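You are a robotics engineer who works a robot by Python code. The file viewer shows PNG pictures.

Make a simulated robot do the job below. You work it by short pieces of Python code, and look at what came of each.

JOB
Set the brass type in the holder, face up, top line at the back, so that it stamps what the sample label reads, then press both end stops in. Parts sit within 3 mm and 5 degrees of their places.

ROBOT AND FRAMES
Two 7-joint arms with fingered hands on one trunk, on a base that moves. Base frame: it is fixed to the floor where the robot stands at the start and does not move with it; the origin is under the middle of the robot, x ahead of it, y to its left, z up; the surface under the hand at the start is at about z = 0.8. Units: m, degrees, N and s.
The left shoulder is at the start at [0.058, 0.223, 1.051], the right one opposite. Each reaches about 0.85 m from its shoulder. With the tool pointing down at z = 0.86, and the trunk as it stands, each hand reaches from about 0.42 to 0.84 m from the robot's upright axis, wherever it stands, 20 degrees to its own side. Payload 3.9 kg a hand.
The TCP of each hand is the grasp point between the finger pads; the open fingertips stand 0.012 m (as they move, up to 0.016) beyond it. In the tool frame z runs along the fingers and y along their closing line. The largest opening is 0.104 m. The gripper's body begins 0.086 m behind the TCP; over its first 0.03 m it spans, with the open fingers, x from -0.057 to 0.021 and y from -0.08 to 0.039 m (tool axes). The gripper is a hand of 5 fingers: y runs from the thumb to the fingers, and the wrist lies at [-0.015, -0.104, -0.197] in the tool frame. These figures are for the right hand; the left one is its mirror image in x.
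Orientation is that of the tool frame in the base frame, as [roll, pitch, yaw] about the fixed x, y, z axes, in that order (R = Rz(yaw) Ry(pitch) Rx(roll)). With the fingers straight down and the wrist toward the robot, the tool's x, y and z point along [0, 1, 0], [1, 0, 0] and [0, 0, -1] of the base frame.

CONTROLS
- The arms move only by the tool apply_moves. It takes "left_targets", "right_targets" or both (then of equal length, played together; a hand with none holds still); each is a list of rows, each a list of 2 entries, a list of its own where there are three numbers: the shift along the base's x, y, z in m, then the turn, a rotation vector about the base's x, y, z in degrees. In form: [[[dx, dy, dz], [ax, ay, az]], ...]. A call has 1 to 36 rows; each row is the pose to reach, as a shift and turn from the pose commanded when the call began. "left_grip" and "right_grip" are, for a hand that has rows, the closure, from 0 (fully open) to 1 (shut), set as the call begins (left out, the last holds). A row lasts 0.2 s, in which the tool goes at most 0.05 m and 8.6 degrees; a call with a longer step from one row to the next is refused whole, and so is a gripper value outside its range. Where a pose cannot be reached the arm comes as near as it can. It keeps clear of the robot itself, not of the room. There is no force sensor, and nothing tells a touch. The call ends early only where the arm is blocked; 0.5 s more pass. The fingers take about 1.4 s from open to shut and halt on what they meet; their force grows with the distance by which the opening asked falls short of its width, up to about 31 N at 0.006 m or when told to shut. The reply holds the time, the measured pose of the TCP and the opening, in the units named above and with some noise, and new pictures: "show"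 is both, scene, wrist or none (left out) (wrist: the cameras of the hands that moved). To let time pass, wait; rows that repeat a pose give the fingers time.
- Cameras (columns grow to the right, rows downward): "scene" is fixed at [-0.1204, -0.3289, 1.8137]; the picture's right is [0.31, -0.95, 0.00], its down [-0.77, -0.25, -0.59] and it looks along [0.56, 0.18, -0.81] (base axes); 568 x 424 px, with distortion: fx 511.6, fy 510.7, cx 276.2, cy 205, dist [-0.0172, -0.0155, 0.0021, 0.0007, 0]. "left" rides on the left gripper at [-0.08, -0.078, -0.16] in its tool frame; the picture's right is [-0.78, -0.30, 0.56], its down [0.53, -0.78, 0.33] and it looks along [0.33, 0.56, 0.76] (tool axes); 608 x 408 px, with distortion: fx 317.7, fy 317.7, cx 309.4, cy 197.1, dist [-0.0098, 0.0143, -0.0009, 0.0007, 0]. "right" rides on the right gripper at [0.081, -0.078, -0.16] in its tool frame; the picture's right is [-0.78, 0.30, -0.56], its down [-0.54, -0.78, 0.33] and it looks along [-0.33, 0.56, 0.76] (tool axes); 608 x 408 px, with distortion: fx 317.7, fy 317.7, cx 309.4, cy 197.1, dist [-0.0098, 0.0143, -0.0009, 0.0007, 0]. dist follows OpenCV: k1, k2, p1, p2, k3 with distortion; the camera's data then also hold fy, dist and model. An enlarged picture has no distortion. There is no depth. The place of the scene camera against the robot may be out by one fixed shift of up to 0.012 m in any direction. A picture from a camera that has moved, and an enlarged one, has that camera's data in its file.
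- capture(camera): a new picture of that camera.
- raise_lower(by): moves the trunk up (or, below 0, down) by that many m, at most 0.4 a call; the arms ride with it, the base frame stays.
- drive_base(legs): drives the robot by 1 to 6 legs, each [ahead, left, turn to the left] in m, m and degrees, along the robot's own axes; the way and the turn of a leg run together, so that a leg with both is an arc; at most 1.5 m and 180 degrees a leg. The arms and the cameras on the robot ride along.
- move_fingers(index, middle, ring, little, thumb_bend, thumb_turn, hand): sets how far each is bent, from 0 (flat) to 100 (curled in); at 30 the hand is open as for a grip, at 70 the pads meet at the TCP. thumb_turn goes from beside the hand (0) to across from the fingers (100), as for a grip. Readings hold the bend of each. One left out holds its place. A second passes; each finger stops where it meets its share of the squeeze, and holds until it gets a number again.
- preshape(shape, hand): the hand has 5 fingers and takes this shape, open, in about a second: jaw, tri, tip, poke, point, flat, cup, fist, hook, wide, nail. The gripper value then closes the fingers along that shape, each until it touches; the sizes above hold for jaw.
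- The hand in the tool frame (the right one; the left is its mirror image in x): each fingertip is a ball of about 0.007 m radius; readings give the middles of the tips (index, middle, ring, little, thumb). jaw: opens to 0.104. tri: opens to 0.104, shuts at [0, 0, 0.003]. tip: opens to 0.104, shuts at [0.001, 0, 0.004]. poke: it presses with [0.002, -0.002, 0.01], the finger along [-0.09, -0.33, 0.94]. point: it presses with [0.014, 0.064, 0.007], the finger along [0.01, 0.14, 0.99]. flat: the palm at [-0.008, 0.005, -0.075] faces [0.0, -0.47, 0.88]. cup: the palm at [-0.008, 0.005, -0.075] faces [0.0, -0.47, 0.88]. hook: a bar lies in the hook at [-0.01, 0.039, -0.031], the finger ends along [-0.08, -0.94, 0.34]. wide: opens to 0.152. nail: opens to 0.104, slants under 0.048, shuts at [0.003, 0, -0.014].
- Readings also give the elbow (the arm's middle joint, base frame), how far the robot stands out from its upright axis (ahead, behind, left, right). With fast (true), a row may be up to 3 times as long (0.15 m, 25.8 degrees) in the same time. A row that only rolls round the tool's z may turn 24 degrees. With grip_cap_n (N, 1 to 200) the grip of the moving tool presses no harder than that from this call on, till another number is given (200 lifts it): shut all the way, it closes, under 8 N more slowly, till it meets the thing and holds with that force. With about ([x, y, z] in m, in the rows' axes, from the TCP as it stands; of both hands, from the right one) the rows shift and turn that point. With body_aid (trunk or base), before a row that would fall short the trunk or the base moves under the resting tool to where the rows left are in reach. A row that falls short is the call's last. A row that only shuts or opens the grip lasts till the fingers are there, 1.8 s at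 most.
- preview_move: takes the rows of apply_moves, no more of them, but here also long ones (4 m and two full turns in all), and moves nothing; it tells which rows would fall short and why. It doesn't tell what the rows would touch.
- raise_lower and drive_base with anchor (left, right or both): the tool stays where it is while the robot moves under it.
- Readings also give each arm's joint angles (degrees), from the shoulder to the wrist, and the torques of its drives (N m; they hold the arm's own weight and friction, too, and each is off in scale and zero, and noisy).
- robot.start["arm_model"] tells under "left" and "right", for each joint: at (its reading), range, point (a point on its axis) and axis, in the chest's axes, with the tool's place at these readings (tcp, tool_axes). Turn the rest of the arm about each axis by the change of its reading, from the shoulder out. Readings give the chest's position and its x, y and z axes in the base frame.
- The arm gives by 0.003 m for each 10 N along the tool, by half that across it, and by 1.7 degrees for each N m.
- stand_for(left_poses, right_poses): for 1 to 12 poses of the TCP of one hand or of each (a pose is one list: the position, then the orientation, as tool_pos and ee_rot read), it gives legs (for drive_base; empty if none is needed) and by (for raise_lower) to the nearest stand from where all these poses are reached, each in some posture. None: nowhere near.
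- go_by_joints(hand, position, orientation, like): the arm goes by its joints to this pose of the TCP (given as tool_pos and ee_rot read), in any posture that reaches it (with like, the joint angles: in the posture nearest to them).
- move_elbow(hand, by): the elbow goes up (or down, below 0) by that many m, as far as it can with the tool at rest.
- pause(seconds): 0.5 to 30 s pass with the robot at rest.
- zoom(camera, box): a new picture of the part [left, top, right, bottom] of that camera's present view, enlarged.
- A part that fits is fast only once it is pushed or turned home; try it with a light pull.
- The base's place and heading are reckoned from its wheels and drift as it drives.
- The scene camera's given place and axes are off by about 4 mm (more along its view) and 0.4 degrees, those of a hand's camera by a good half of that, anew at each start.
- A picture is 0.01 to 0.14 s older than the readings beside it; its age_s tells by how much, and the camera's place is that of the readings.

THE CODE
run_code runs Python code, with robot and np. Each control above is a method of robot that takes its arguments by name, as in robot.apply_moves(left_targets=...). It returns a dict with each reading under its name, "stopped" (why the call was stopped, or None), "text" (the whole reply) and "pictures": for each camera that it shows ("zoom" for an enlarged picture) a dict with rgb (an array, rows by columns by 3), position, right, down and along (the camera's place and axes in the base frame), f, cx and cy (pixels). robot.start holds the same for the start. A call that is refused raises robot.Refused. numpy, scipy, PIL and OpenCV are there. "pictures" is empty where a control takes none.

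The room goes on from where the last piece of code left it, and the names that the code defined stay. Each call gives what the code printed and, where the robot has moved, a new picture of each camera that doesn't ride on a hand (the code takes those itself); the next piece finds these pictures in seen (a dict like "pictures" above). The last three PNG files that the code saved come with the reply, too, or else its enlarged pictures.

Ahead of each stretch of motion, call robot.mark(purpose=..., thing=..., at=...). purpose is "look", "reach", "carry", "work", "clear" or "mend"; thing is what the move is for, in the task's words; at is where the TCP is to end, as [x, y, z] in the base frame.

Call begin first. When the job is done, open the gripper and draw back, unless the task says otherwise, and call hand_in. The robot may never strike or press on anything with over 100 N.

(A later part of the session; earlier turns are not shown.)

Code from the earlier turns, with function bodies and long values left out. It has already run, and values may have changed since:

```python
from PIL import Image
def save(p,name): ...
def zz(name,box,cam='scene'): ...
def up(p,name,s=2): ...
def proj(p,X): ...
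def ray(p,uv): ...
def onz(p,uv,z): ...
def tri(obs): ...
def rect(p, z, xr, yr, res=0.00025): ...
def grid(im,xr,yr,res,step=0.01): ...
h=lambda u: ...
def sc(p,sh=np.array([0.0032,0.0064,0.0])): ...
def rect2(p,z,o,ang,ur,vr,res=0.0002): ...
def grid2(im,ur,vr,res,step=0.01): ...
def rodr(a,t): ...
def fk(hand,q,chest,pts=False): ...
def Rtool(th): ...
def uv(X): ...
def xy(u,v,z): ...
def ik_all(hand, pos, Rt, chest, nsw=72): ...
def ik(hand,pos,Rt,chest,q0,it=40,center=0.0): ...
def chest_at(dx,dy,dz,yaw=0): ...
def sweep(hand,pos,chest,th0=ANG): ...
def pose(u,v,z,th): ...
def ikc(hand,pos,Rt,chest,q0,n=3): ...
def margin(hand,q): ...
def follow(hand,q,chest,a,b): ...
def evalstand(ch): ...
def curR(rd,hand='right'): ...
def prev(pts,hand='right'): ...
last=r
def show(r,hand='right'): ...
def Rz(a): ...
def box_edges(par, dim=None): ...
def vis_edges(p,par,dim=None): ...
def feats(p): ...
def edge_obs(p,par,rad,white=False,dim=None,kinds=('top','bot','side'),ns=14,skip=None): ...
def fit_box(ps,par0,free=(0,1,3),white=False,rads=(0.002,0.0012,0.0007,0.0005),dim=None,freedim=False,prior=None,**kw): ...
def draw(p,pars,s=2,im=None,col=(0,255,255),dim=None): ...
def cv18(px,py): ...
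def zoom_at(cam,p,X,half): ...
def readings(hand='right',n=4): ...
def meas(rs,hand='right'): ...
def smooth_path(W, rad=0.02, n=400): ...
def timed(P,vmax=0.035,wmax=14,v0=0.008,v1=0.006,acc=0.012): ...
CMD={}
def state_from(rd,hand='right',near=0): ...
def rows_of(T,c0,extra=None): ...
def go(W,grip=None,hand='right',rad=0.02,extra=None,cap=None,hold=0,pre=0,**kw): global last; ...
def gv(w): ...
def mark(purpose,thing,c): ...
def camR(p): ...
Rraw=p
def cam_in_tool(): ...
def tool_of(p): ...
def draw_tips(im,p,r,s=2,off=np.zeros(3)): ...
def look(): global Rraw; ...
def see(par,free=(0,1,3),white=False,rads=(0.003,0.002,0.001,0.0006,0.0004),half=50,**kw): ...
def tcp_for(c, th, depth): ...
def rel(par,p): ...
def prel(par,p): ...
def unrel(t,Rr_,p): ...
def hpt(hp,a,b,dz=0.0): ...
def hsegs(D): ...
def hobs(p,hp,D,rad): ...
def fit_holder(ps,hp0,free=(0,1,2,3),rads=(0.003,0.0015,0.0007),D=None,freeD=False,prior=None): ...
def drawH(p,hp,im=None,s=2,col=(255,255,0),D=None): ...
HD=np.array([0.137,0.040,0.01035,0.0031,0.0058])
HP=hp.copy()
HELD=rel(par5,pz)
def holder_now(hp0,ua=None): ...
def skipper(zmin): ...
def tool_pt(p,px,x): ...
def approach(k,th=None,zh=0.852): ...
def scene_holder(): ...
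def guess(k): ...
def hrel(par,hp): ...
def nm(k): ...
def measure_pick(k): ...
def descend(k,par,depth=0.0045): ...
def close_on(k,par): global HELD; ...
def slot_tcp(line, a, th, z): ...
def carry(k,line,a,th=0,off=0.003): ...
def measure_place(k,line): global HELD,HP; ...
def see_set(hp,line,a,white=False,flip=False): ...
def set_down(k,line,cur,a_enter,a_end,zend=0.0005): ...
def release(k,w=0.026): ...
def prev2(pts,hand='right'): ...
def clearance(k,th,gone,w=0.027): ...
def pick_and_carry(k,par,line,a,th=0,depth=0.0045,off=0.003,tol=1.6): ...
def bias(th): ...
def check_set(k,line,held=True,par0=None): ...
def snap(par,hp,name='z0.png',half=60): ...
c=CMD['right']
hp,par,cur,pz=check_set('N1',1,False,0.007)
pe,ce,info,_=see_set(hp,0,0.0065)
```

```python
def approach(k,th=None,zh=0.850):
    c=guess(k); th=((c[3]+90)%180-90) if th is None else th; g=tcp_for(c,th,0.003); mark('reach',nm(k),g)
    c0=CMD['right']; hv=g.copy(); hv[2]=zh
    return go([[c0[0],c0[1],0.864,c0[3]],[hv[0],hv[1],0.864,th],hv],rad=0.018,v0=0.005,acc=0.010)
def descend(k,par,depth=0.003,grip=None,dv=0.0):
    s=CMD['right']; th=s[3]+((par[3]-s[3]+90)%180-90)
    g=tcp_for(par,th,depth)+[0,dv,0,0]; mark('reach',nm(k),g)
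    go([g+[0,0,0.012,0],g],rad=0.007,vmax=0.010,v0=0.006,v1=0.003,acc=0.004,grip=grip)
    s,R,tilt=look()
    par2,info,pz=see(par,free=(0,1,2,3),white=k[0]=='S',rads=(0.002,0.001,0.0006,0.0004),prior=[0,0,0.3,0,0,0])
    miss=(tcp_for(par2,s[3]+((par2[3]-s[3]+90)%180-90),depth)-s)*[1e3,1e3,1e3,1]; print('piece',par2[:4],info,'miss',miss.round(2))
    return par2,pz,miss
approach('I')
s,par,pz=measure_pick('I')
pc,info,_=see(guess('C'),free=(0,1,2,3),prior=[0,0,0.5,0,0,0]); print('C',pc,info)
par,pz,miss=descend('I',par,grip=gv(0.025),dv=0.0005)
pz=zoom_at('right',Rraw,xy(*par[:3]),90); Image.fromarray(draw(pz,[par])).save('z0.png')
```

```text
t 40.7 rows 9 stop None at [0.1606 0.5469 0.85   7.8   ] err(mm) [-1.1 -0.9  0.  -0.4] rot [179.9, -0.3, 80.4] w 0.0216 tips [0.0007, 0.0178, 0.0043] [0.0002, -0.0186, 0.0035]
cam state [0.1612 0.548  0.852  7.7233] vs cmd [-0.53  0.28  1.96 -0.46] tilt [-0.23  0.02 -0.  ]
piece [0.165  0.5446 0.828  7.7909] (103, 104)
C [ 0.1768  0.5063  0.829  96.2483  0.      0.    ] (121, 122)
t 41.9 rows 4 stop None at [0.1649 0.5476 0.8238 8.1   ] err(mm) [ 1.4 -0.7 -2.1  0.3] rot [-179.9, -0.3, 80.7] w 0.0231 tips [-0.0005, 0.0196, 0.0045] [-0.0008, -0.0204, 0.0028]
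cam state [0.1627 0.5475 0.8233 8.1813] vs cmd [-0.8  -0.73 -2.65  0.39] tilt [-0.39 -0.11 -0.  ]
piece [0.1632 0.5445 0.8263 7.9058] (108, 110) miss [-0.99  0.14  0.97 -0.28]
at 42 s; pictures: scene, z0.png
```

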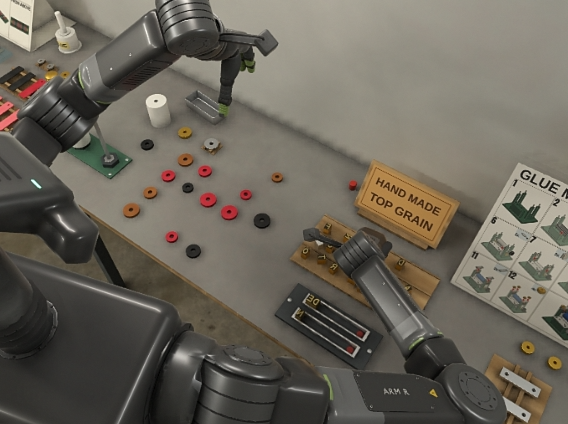

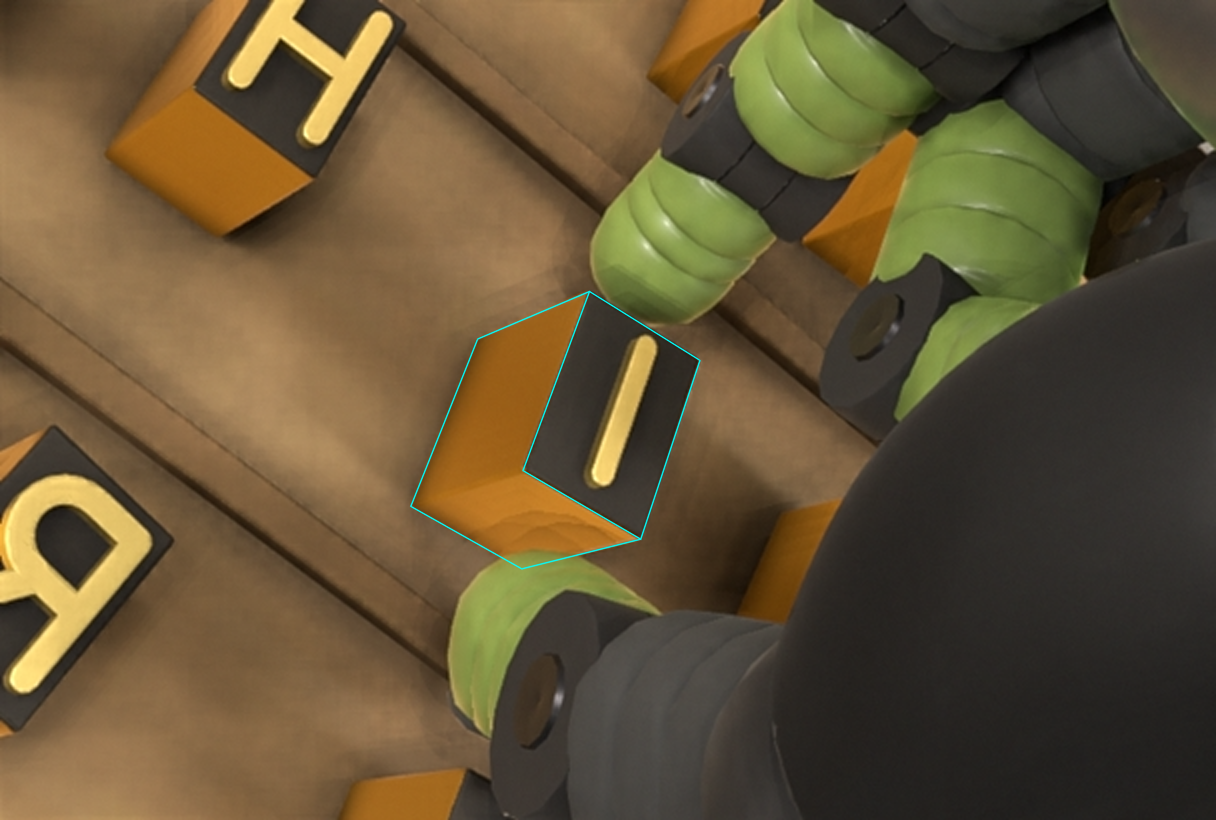

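```python
def set_down(k,line,hp,cur,a_enter,a_end,zend=0.0008,b=-0.0003):
    s=CMD['right']; g=s+np.array([a_end,b,zend,0])-cur; dx=a_enter-a_end
    g[2]=max(g[2],hp[2]+0.0097)
    mark('carry',nm(k),g)
    top=max(min(0.023,s[2]-g[2]-0.002),0.01)
    go([g+[dx,0,top,0],g+[dx,0,0.0005,0],g],rad=0.003,vmax=0.008,v0=0.004,v1=0.0015,acc=0.003,hold=1)
def neighbour(hp,line,a,white=False):
    pe,ce,info,_=see_set(hp,line,a,white); print('neighbour',(ce*[1e3,1e3,1e3,1]).round(2),info); return pe,ce
par,pz=close_on('I',par)
carry('I',1,0.020)
hp,par,cur,pz=measure_place('I',1)
pe,ce=neighbour(hp,1,0.007)
assert abs(ce[0]-0.007)<0.0015 and abs(cur[0]-0.023)<0.005 and abs(cur[1])<0.004
set_down('I',1,hp,cur+bias(0),ce[0]+0.013+0.002,0.0195-0.0008)
hp,par,cur,pz=check_set('I',1); snap(par,hp,half=70)
```

```text
t 43.2 rows 1 stop None at [0.1645 0.5476 0.824  8.1   ] err(mm) [ 0.9 -0.6 -1.9  0.3] rot [-179.9, -0.3, 80.7] w 0.0148 tips [0.0009, 0.0122, 0.0036] [-0.0004, -0.0162, 0.0029]
cam state [0.1624 0.5476 0.8235 8.1608] vs cmd [-1.18 -0.64 -2.41  0.37] tilt [-0.38 -0.1  -0.  ]
held (array([-0.25, -3.82, -3.07]), array([-0.04, -1.86,  1.69])) (79, 79) w 0.0148
t 45.4 rows 9 stop None at [ 0.1437  0.3729  0.8551 -1.2   ] err(mm) [-0.2  0.1 -1.9  0.6] rot [-179.7, -0.1, 71.4] w 0.0148 tips [0.0009, 0.0122, 0.0036] [-0.0004, -0.0162, 0.0029]
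cam state [ 0.1442  0.3734  0.8551 -1.2395] vs cmd [ 0.3   0.52 -1.92  0.58] tilt [-0.11 -0.15 -0.  ]
holder [0.1219 0.4088 0.8204 0.0403] (140, 148, [20, 0, 45, 0, 0, 0, 0, 3, 37, 0, 28, 0, 1, 0, 0, 10])
held (array([-0.04, -3.77, -3.07]), array([-0.04, -1.86,  1.07])) (77, 77) tilt [-0.2 -1.8] in holder [22.51  0.77 25.8  -0.21]
neighbour [ 6.93 -0.27  0.    0.01] (68, 68)
t 46.8 rows 6 stop None at [ 0.1408  0.3723  0.8319 -1.2   ] err(mm) [-0.3 -0.5  1.8 -0.2] rot [-179.7, 0.0, 71.4] w 0.0148 tips [0.0009, 0.0122, 0.0036] [-0.0004, -0.0162, 0.0029]
cam state [ 0.1414  0.3726  0.8321 -1.2231] vs cmd [ 0.38 -0.23  2.04 -0.19] tilt [-0.05 -0.24  0.  ]
holder [0.1215 0.4085 0.8215 0.2474] (82, 86)
held (array([-0.34, -3.4 , -3.08]), array([-0.04, -2.27,  1.16])) (42, 42) tilt [-0.3 -2.3] in holder (unbiased) [19.77  0.06  3.07 -0.3 ]
at 47 s; pictures: scene, z0.png
```

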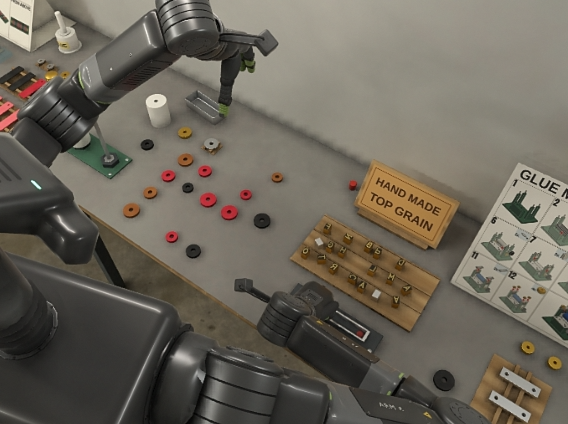

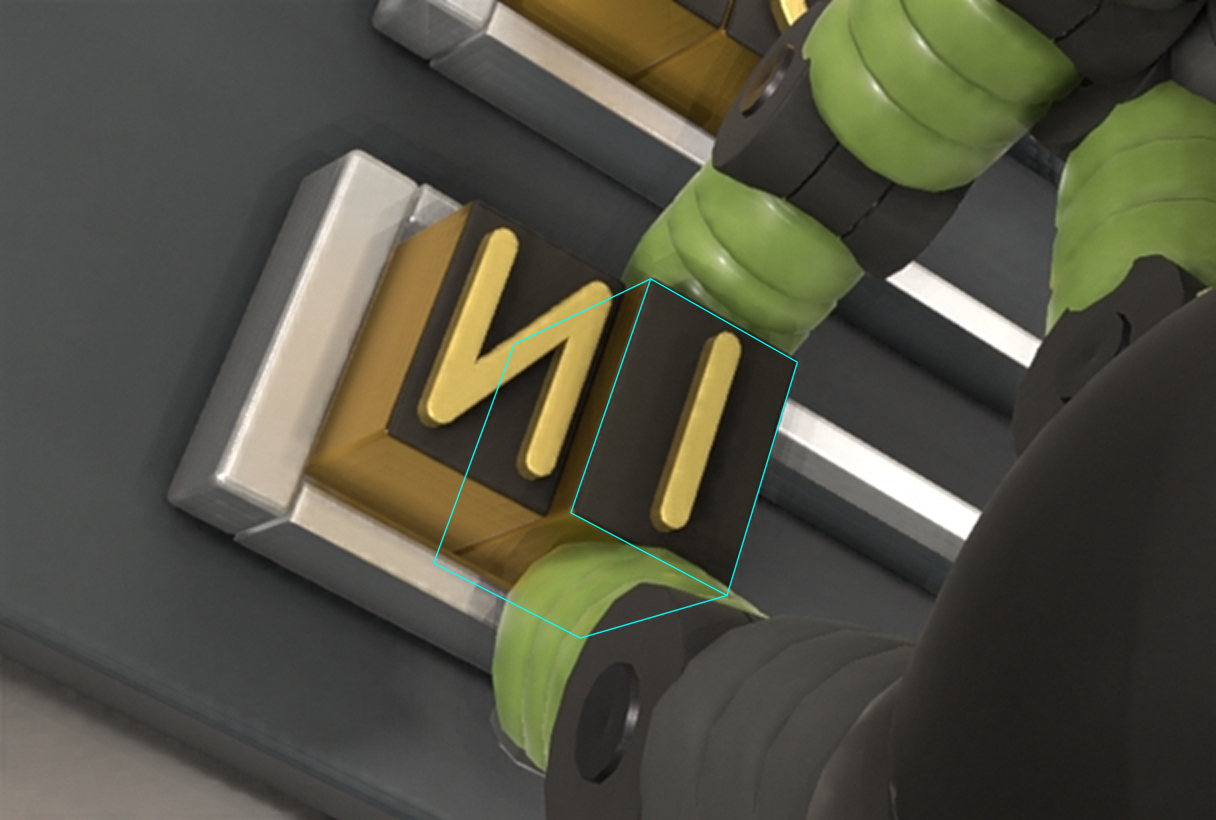

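```python
mark('clear',nm('I'),CMD['right'])
c=CMD['right']; go([c+[0.0002,-0.0004,0.0,0]],grip=gv(0.022),hold=3)
hp,par,cur,pz=check_set('I',1,False,0.020)
pe,ce=neighbour(hp,1,0.0065); pe,ce=neighbour(hp,0,0.0065)
snap(par,hp,half=70)
```

```text
t 48.6 rows 4 stop None at [ 0.1408  0.3718  0.8322 -1.2   ] err(mm) [-0.5 -0.6  2.1 -0.2] rot [-179.7, -0.1, 71.4] w 0.0221 tips [0.0, 0.0174, 0.0046] [-0.001, -0.019, 0.0035]
cam state [ 0.1414  0.372   0.8325 -1.1928] vs cmd [ 0.14 -0.39  2.41 -0.16] tilt [-0.11 -0.27 -0.  ]
holder [0.1231 0.4093 0.8204 0.0851] (80, 88)
set [19.19 -0.43  0.    0.07] (53, 55)
neighbour [ 5.98 -0.35  0.   -0.11] (50, 61)
neighbour [ 5.9  -0.37  0.   -0.31] (65, 69)
at 49 s; pictures: scene, z0.png
```

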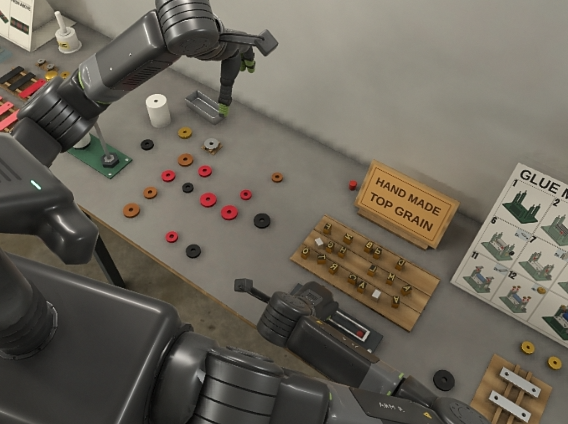

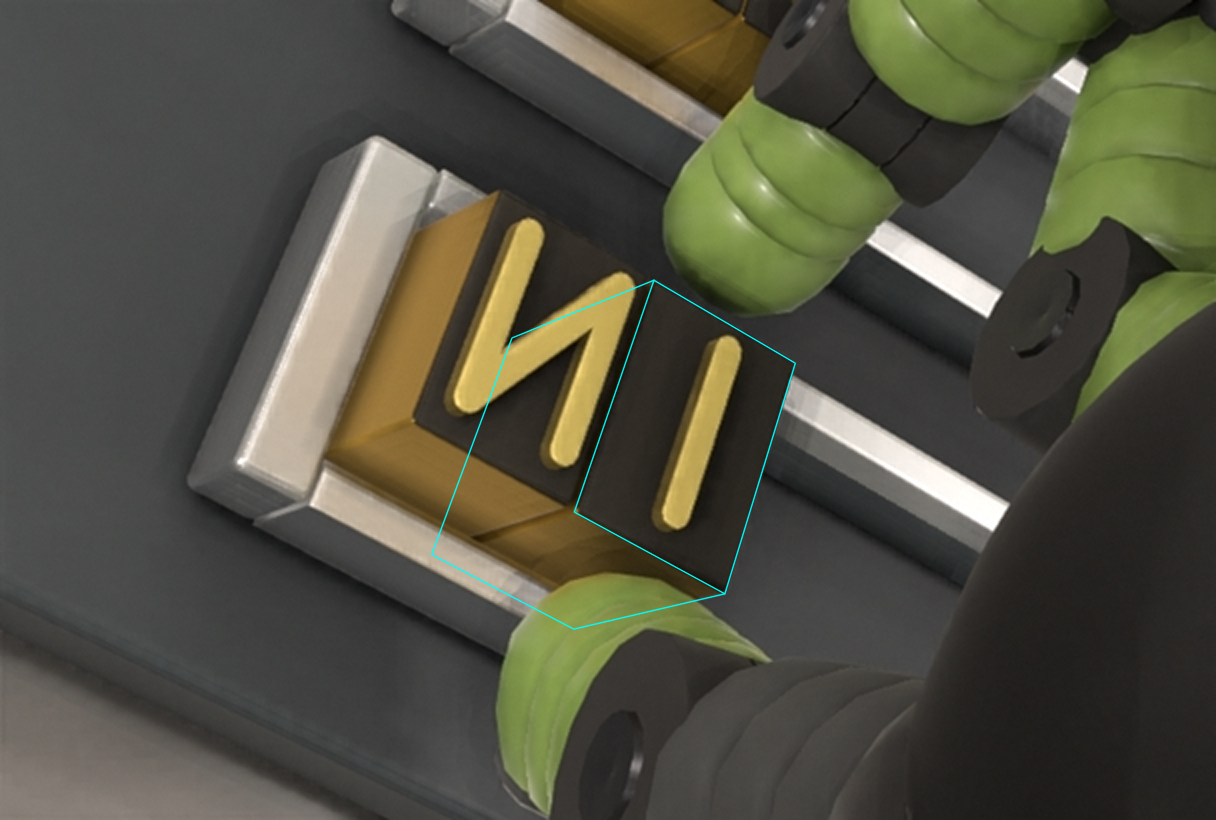

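```python
def holder_now(hp0,ua=None):
    zs=[]
    for u in (0.135,0.19,0.245):
        X=xy(u,0.39,0.821); c=proj(Rraw,X)
        if -40<c[0]<648 and -40<c[1]<448: zs.append(zoom_at('right',Rraw,X,85))
    hp,_,info=fit_holder(zs,hp0,prior=[0.1,0.1,0.1,0.1]); return hp,info,zs
def pick(k,depth=0.002,w=0.027,dv=0.0,tol=1.7):
    approach(k)
    s,par,pz=measure_pick(k)
    assert np.linalg.norm(par[:2]-guess(k)[:2])<0.004
    par,pz,miss=descend(k,par,depth,grip=gv(w) if abs(last['right_width']-w)>0.003 else None,dv=dv)
    if max(abs(miss[0]),abs(miss[1]-dv*-1e3))>tol or miss[2]<-1.3 or miss[2]>2.2:
        print('correcting'); c=CMD['right']; go([c+miss/[1e3,1e3,1e3,1]],vmax=0.003,v0=0.002,v1=0.002)
    par,pz=close_on(k,par)
    assert 0.011<last['right_width']<0.018
    return par,pz
par,pz=pick('A3')
carry('A3',1,0.0328,th=180)
show(last)
hp,par,cur,pz=measure_place('A3',1)
up(Rraw,'z1.png')
pz=zoom_at('right',Rraw,xy(par[0]-0.005,par[1],0.84),90)
Image.fromarray(drawH(pz,hp,draw(pz,[par]))).save('z0.png')
```

```text
t 51.7 rows 10 stop None at [ 0.2763  0.5124  0.8488 27.    ] err(mm) [ 1.5 -2.4 -1.2 -0.4] rot [-179.9, 0.0, 99.6] w 0.0221 tips [0.0, 0.0174, 0.0046] [-0.0008, -0.019, 0.0031]
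cam state [ 0.2752  0.5123  0.8499 26.9737] vs cmd [ 0.36 -2.5  -0.08 -0.46] tilt [-0.06  0.12  0.  ]
piece [  0.2771   0.5126   0.8271 207.4525] (112, 114)
t 52.8 rows 4 stop None at [ 0.2734  0.5164  0.8261 27.5   ] err(mm) [-1.3  1.3  0.1  0. ] rot [-180.0, -0.1, 100.1] w 0.0251 tips [-0.0006, 0.0215, 0.004] [-0.0001, -0.0225, 0.0035]
cam state [ 0.2749  0.5161  0.8274 27.4715] vs cmd [0.25 1.05 1.43 0.02] tilt [-0.24  0.07  0.  ]
piece [  0.2788   0.5134   0.8276 207.4882] (107, 108) miss [ 1.44 -0.28 -0.89  0.02]
t 54.1 rows 1 stop None at [ 0.2736  0.5161  0.8262 27.5   ] err(mm) [-1.1  1.1  0.2  0. ] rot [-180.0, -0.1, 100.1] w 0.0118 tips [0.0002, 0.0136, 0.0036] [0.0009, -0.0154, 0.003]
cam state [ 0.2751  0.5158  0.8275 27.4623] vs cmd [0.47 0.78 1.47 0.01] tilt [-0.2   0.06  0.  ]
held (array([-2.07, -2.25, -0.59]), array([  -0.94,   -5.21, -179.85])) (74, 76) w 0.0118
t 59.6 rows 22 stop None at [  0.1581   0.3671   0.8555 180.    ] err(mm) [-0.8  0.3 -1.5  0.2] rot [180.0, 0.0, -107.4] w 0.0115 tips [0.0002, 0.0136, 0.0036] [0.0009, -0.0154, 0.003]
t 59.6 stopped None uvz [0.1581 0.3671 0.8555] rot [180.0, 0.0, -107.4] w 0.0115 bend [64.0, 100.0, 100.0, 100.0, 65.0, 100.0] 
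 tips [[0.0002, 0.0136, 0.0036], [-0.0082, -0.0024, -0.0589], [-0.0256, -0.0036, -0.0653], [-0.0376, -0.0054, -0.0703], [0.0009, -0.0154, 0.003]] 
 q [50.4, 53.4, -68.3, 102.3, 97.7, -100.3, -115.6]
cam state [  0.1597   0.3683   0.8576 179.9166] vs cmd [0.81 1.53 0.56 0.13] tilt [-0.09 -0.   -0.  ]
holder [ 0.1234  0.4091  0.8203 -0.0375] (8, 9, [0, 0, 0, 0, 0, 1, 0, 0, 0, 0, 0, 0, 0, 0, 0, 0])
held (array([-1.86, -2.3 , -0.6 ]), array([  0.23,   4.93, 179.41])) (73, 75) tilt [ 3.1 -0.1] in holder [34.44  2.08 25.89 -0.57]
at 60 s; pictures: scene, z1.png, z0.png
```

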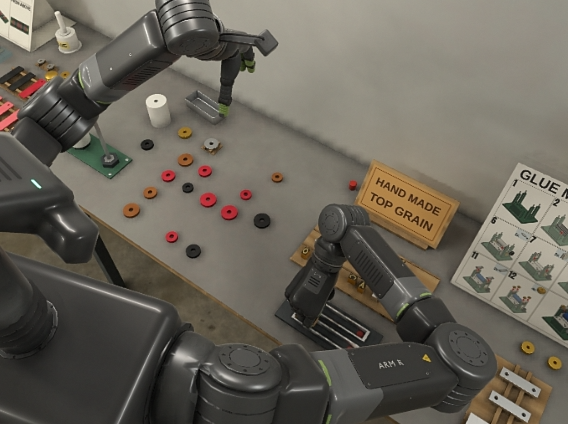

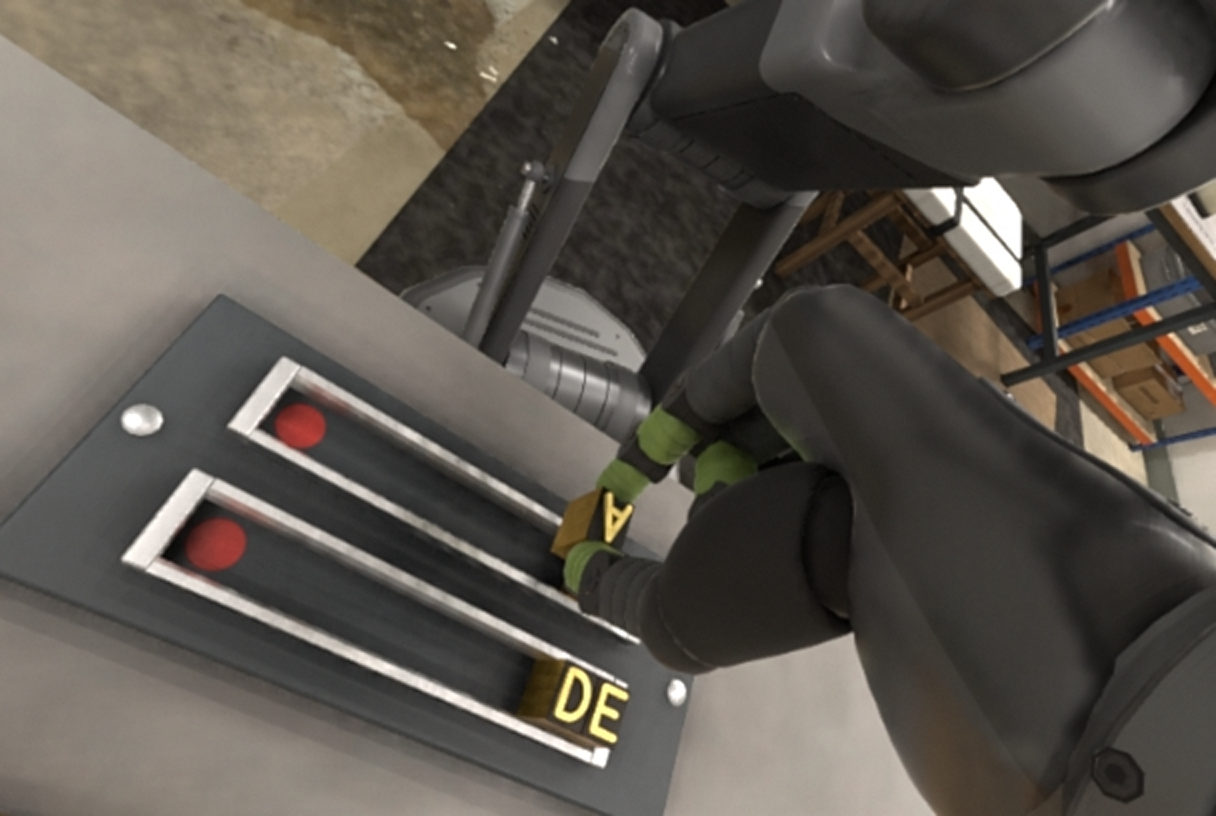

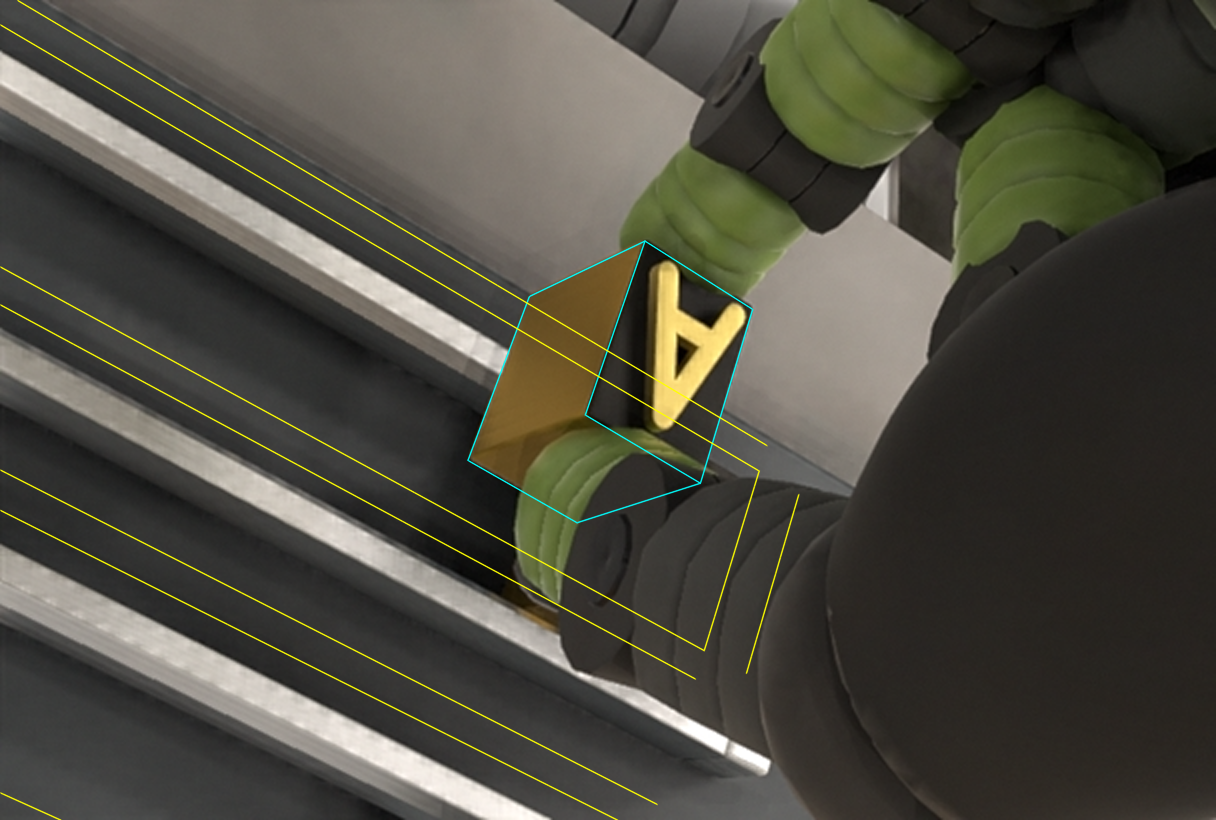

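```python
best=None
for du,dv in [(-0.002,0.006),(-0.004,0.007),(0,0.006),(-0.002,0.004),(-0.006,0.006)]:
    hp_,info,zs=holder_now(HP+[du,dv,0,0]); print(hp_,info)
    if best is None or info[0]>best[1][0]: best=(hp_,info,zs)
hp,info,zs=best; HPF=hp.copy()
cur=hrel(par,hp); cur[1]+=HD[1]; print(cur*[1e3,1e3,1e3,1],par)
pe,ce=neighbour(hp,0,0.0195)
Image.fromarray(drawH(zs[0],hp,draw(zs[0],[par,pe]))).save('z0.png');Image.fromarray(drawH(zs[-1],hp)).save('z1.png')
```

```text
[ 0.1183  0.4151  0.8209 -0.1945] (443, 453, [0, 41, 0, 163, 0, 0, 0, 13, 0, 139, 0, 76, 0, 0, 0, 13])
[ 0.1183  0.4151  0.8209 -0.1935] (443, 454, [0, 41, 0, 163, 0, 0, 0, 13, 0, 140, 0, 76, 0, 0, 0, 13])
[ 0.1211  0.4151  0.8209 -0.1952] (419, 429, [0, 41, 0, 163, 0, 0, 0, 0, 0, 140, 0, 77, 0, 0, 0, 0])
[ 0.1183  0.4151  0.8209 -0.1935] (441, 454, [0, 41, 0, 163, 0, 0, 0, 13, 0, 140, 0, 76, 0, 0, 0, 13])
[ 0.1183  0.4151  0.8209 -0.1939] (442, 454, [0, 41, 0, 163, 0, 0, 0, 13, 0, 140, 0, 76, 0, 0, 0, 13])
[39.6774 -3.8537 25.2618 -0.414 ] [ 0.1578  0.3706  0.8582 -0.6085  3.1198 -0.0808]
neighbour [18.92 -0.34  0.   -0.23] (55, 67)
at 60 s; pictures: z0.png, z1.png
```

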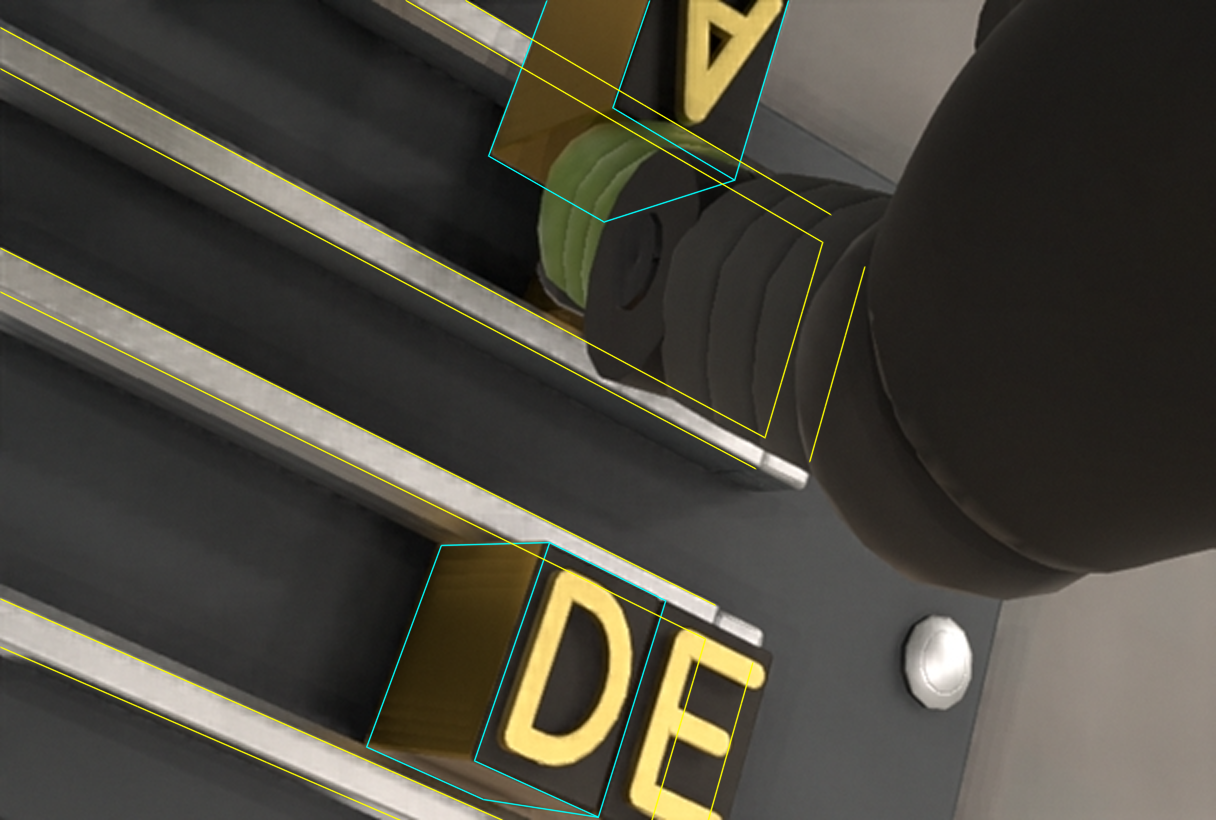

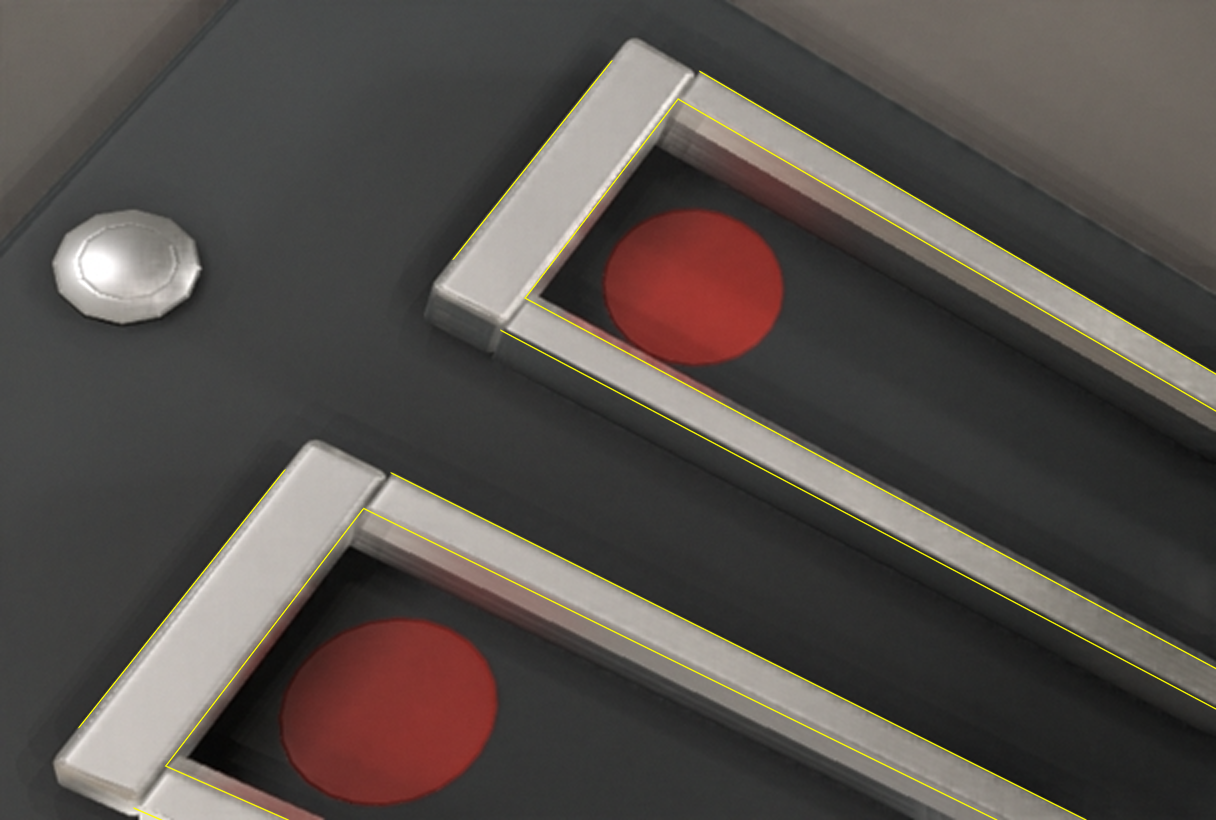

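```python
HP0=HP.copy()
HP=HPF
set_down('A3',1,hp,cur+bias(180)+[0.0004,0,0,0],0.0197+0.013+0.002,0.0325-0.0008,zend=0.0005,b=0.0)
hp,par,cur,pz=check_set('A3',1); snap(par,hp,half=70)
```

```text
t 61.1 rows 7 stop None at [  0.152    0.3708   0.8311 180.5   ] err(mm) [ 1.4 -0.8 -0.3  0.2] rot [179.9, 0.0, -106.9] w 0.0114 tips [0.0002, 0.0136, 0.0036] [0.0013, -0.0149, 0.0032]
cam state [  0.1519   0.3725   0.8314 180.467 ] vs cmd [ 1.3   0.89 -0.02  0.14] tilt [ 0.  -0.2  0. ]
holder [ 0.119   0.4154  0.821  -0.1258] (354, 365)
held (array([-1.55, -2.78, -0.6 ]), array([ -4.79,   4.89, 178.57])) (39, 40) tilt [3. 3.] in holder (unbiased) [31.56  1.02  0.4  -0.71]
at 61 s; pictures: scene, z0.png
```

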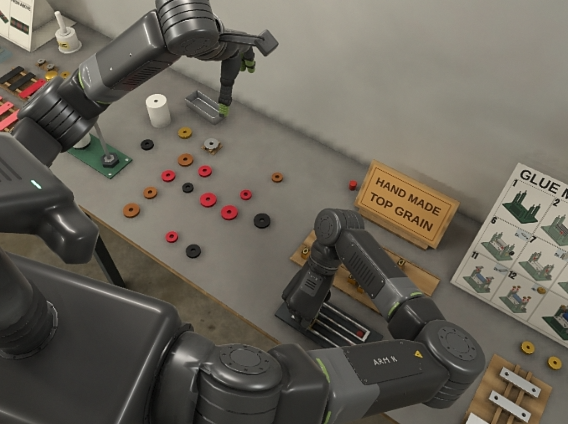

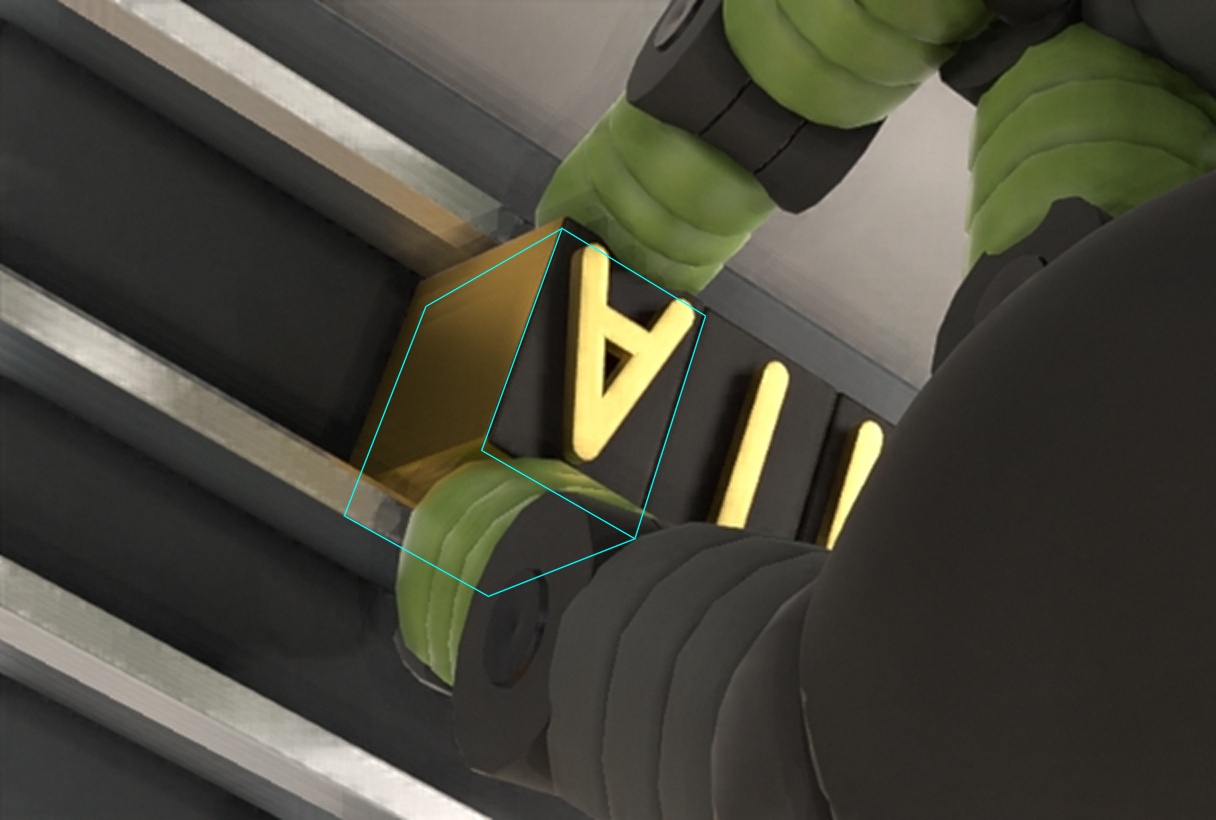

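```python
def rows_of(T,c0,extra=None):
    return [[[float(x) for x in xy(*(t[:3]-c0[:3]))],[0.0,0.0,float(t[3]-c0[3])]] for t in T]
release('A3',0.027)
hp,par,cur,pz=check_set('A3',1,False,0.0325); snap(par,hp,'z1.png',half=70)
HP=HP0
c=CMD['right']; g=tcp_for(guess('R'),-6,0.003)
print(prev2([[c[0],c[1],0.864,c[3]],[g[0],g[1],0.864,-6],g])['text'])
```

```text
t 62.6 rows 1 stop None at [  0.1498   0.3714   0.8312 180.5   ] err(mm) [-0.8 -0.2 -0.2  0.2] rot [179.9, 0.1, -106.9] w 0.0247 tips [-0.0004, 0.0203, 0.004] [0.0002, -0.0215, 0.0032]
cam state [  0.1513   0.3719   0.831  180.5757] vs cmd [ 0.72  0.29 -0.35  0.25] tilt [-0.11 -0.17 -0.  ]
holder [ 0.1197  0.4144  0.8207 -0.0032] (324, 332)
set [32.37  0.57  0.    0.03] (50, 69)
every row is in reach
right fingertips at the last pose, as now bent (base frame): [[0.465, -0.281, 0.821], [0.439, -0.278, 0.874], [0.431, -0.293, 0.883], [0.424, -0.303, 0.888], [0.426, -0.264, 0.822]]
at 63 s; pictures: scene, z1.png
```

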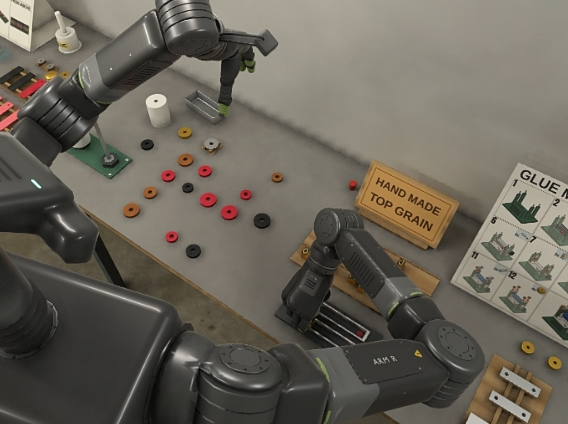

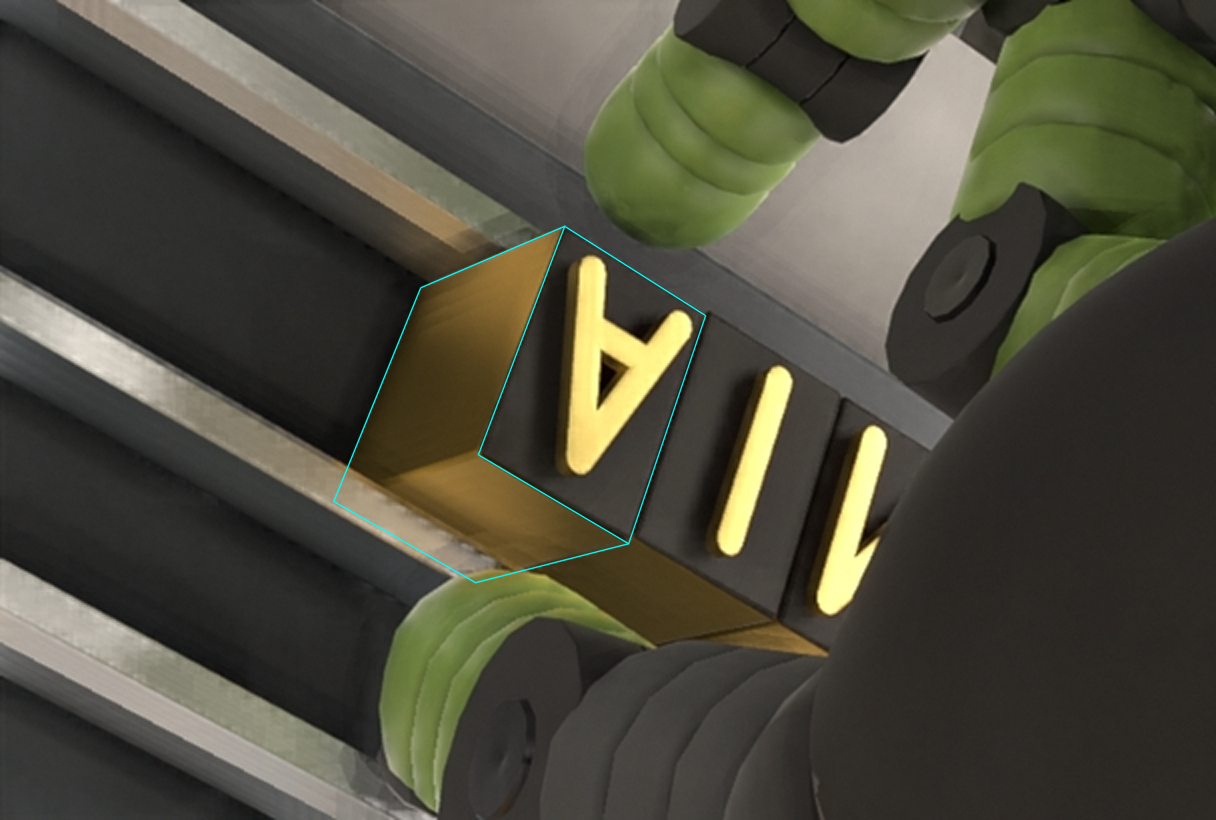

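```python
TOPW=0.0111
def bias(th):
    sg=1 if abs(th)<90 else -1
    return np.array([-0.0006*sg,-0.0005*sg,0.0011,0])
def place(k,line,n,th=0,white_nb=False):
    a=0.0068+0.013*n
    carry(k,line,a+0.0005,th=th)
    hp,par,cur,pz=measure_place(k,line)
    pe,ce=neighbour(hp,line,a-0.013,white_nb)
    assert abs(ce[0]-(a-0.013))<0.0022 and abs(cur[0]-a-0.003)<0.006 and abs(cur[1])<0.004 and abs(cur[3])<4 and np.abs(par[4:]).max()<6, 'check'
    set_down(k,line,hp,cur+bias(th),max(ce[0],a-0.013)+0.013+0.002,a-0.0008,zend=0.0003,b=0.0)
    hp,par,cur,pz=check_set(k,line); snap(par,hp,half=70)
    return hp,par,cur
par,pz=pick('R',depth=0.003)
hp,par,cur=place('R',1,3)
```

```text
t 68.4 rows 27 stop None at [ 0.127   0.507   0.8506 -6.2   ] err(mm) [-0.6 -1.1  0.6 -0.1] rot [180.0, 0.1, 66.4] w 0.0246 tips [-0.0004, 0.0203, 0.004] [0.0002, -0.0215, 0.0032]
cam state [ 0.1261  0.5095  0.8505 -6.2258] vs cmd [-1.47  1.4   0.45 -0.13] tilt [-0.02  0.12  0.  ]
piece [ 0.128   0.5055  0.8265 -7.446 ] (107, 108)
t 69.5 rows 4 stop None at [ 0.1276  0.5055  0.8237 -7.2   ] err(mm) [ 0.2 -3.4 -0.7  0.2] rot [-179.8, 0.0, 65.4] w 0.0246 tips [-0.0004, 0.0203, 0.004] [0.0002, -0.0215, 0.0032]
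cam state [ 0.1279  0.5068  0.8244 -7.2193] vs cmd [ 0.49 -2.1  -0.03  0.23] tilt [-0.18 -0.17 -0.  ]
piece [ 0.1286  0.504   0.8274 -7.2876] (118, 120) miss [ 0.15  0.68  0.91 -0.07]
t 70.8 rows 1 stop None at [ 0.1276  0.5054  0.8238 -7.2   ] err(mm) [ 0.2 -3.5 -0.6  0.2] rot [-179.8, 0.0, 65.4] w 0.014 tips [0.0012, 0.013, 0.0037] [-0.0003, -0.0147, 0.003]
cam state [ 0.1279  0.5067  0.8245 -7.2088] vs cmd [ 0.47 -2.15  0.13  0.24] tilt [-0.15 -0.16 -0.  ]
held (array([-0.61, -2.55, -3.87]), array([-1.31,  0.15,  2.03])) (77, 79) w 0.014
t 72.9 rows 8 stop None at [ 0.1695  0.3689  0.8572 -2.1   ] err(mm) [-0.3 -2.7  0.2  0.1] rot [179.9, -0.1, 70.5] w 0.014 tips [0.0012, 0.013, 0.0037] [-0.0003, -0.0147, 0.003]
cam state [ 0.1682  0.3686  0.8561 -2.195 ] vs cmd [-1.57 -2.98 -0.91 -0.04] tilt [-0.17 -0.   -0.  ]
holder [ 0.1211  0.4088  0.8191 -0.1172] (235, 236, [61, 0, 104, 0, 0, 0, 0, 0, 48, 0, 15, 0, 0, 0, 0, 0])
held (array([-0.86, -2.59, -3.88]), array([-0.99, -0.51,  0.36])) (71, 73) tilt [-1.1 -0.3] in holder [48.05 -2.92 29.8  -1.71]
neighbour [32.45  0.59 -0.    0.49] (51, 64)
t 74.4 rows 7 stop None at [ 0.169   0.3721  0.8299 -0.4   ] err(mm) [3.2 0.1 1.1 0.1] rot [-179.8, -0.1, 72.2] w 0.0138 tips [0.0012, 0.013, 0.0037] [-0.0003, -0.0147, 0.003]
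cam state [ 0.1685  0.3738  0.8307 -0.3551] vs cmd [2.71 1.78 1.95 0.13] tilt [-0.26 -0.03 -0.  ]
holder [ 0.1227  0.4102  0.8212 -0.0883] (137, 139)
held (array([-0.78, -2.73, -3.88]), array([-1.  , -1.31,  0.66])) (43, 44) tilt [-1.1 -1.1] in holder (unbiased) [46.25  0.26  3.37  0.4 ]
at 74 s; pictures: scene, z0.png
```

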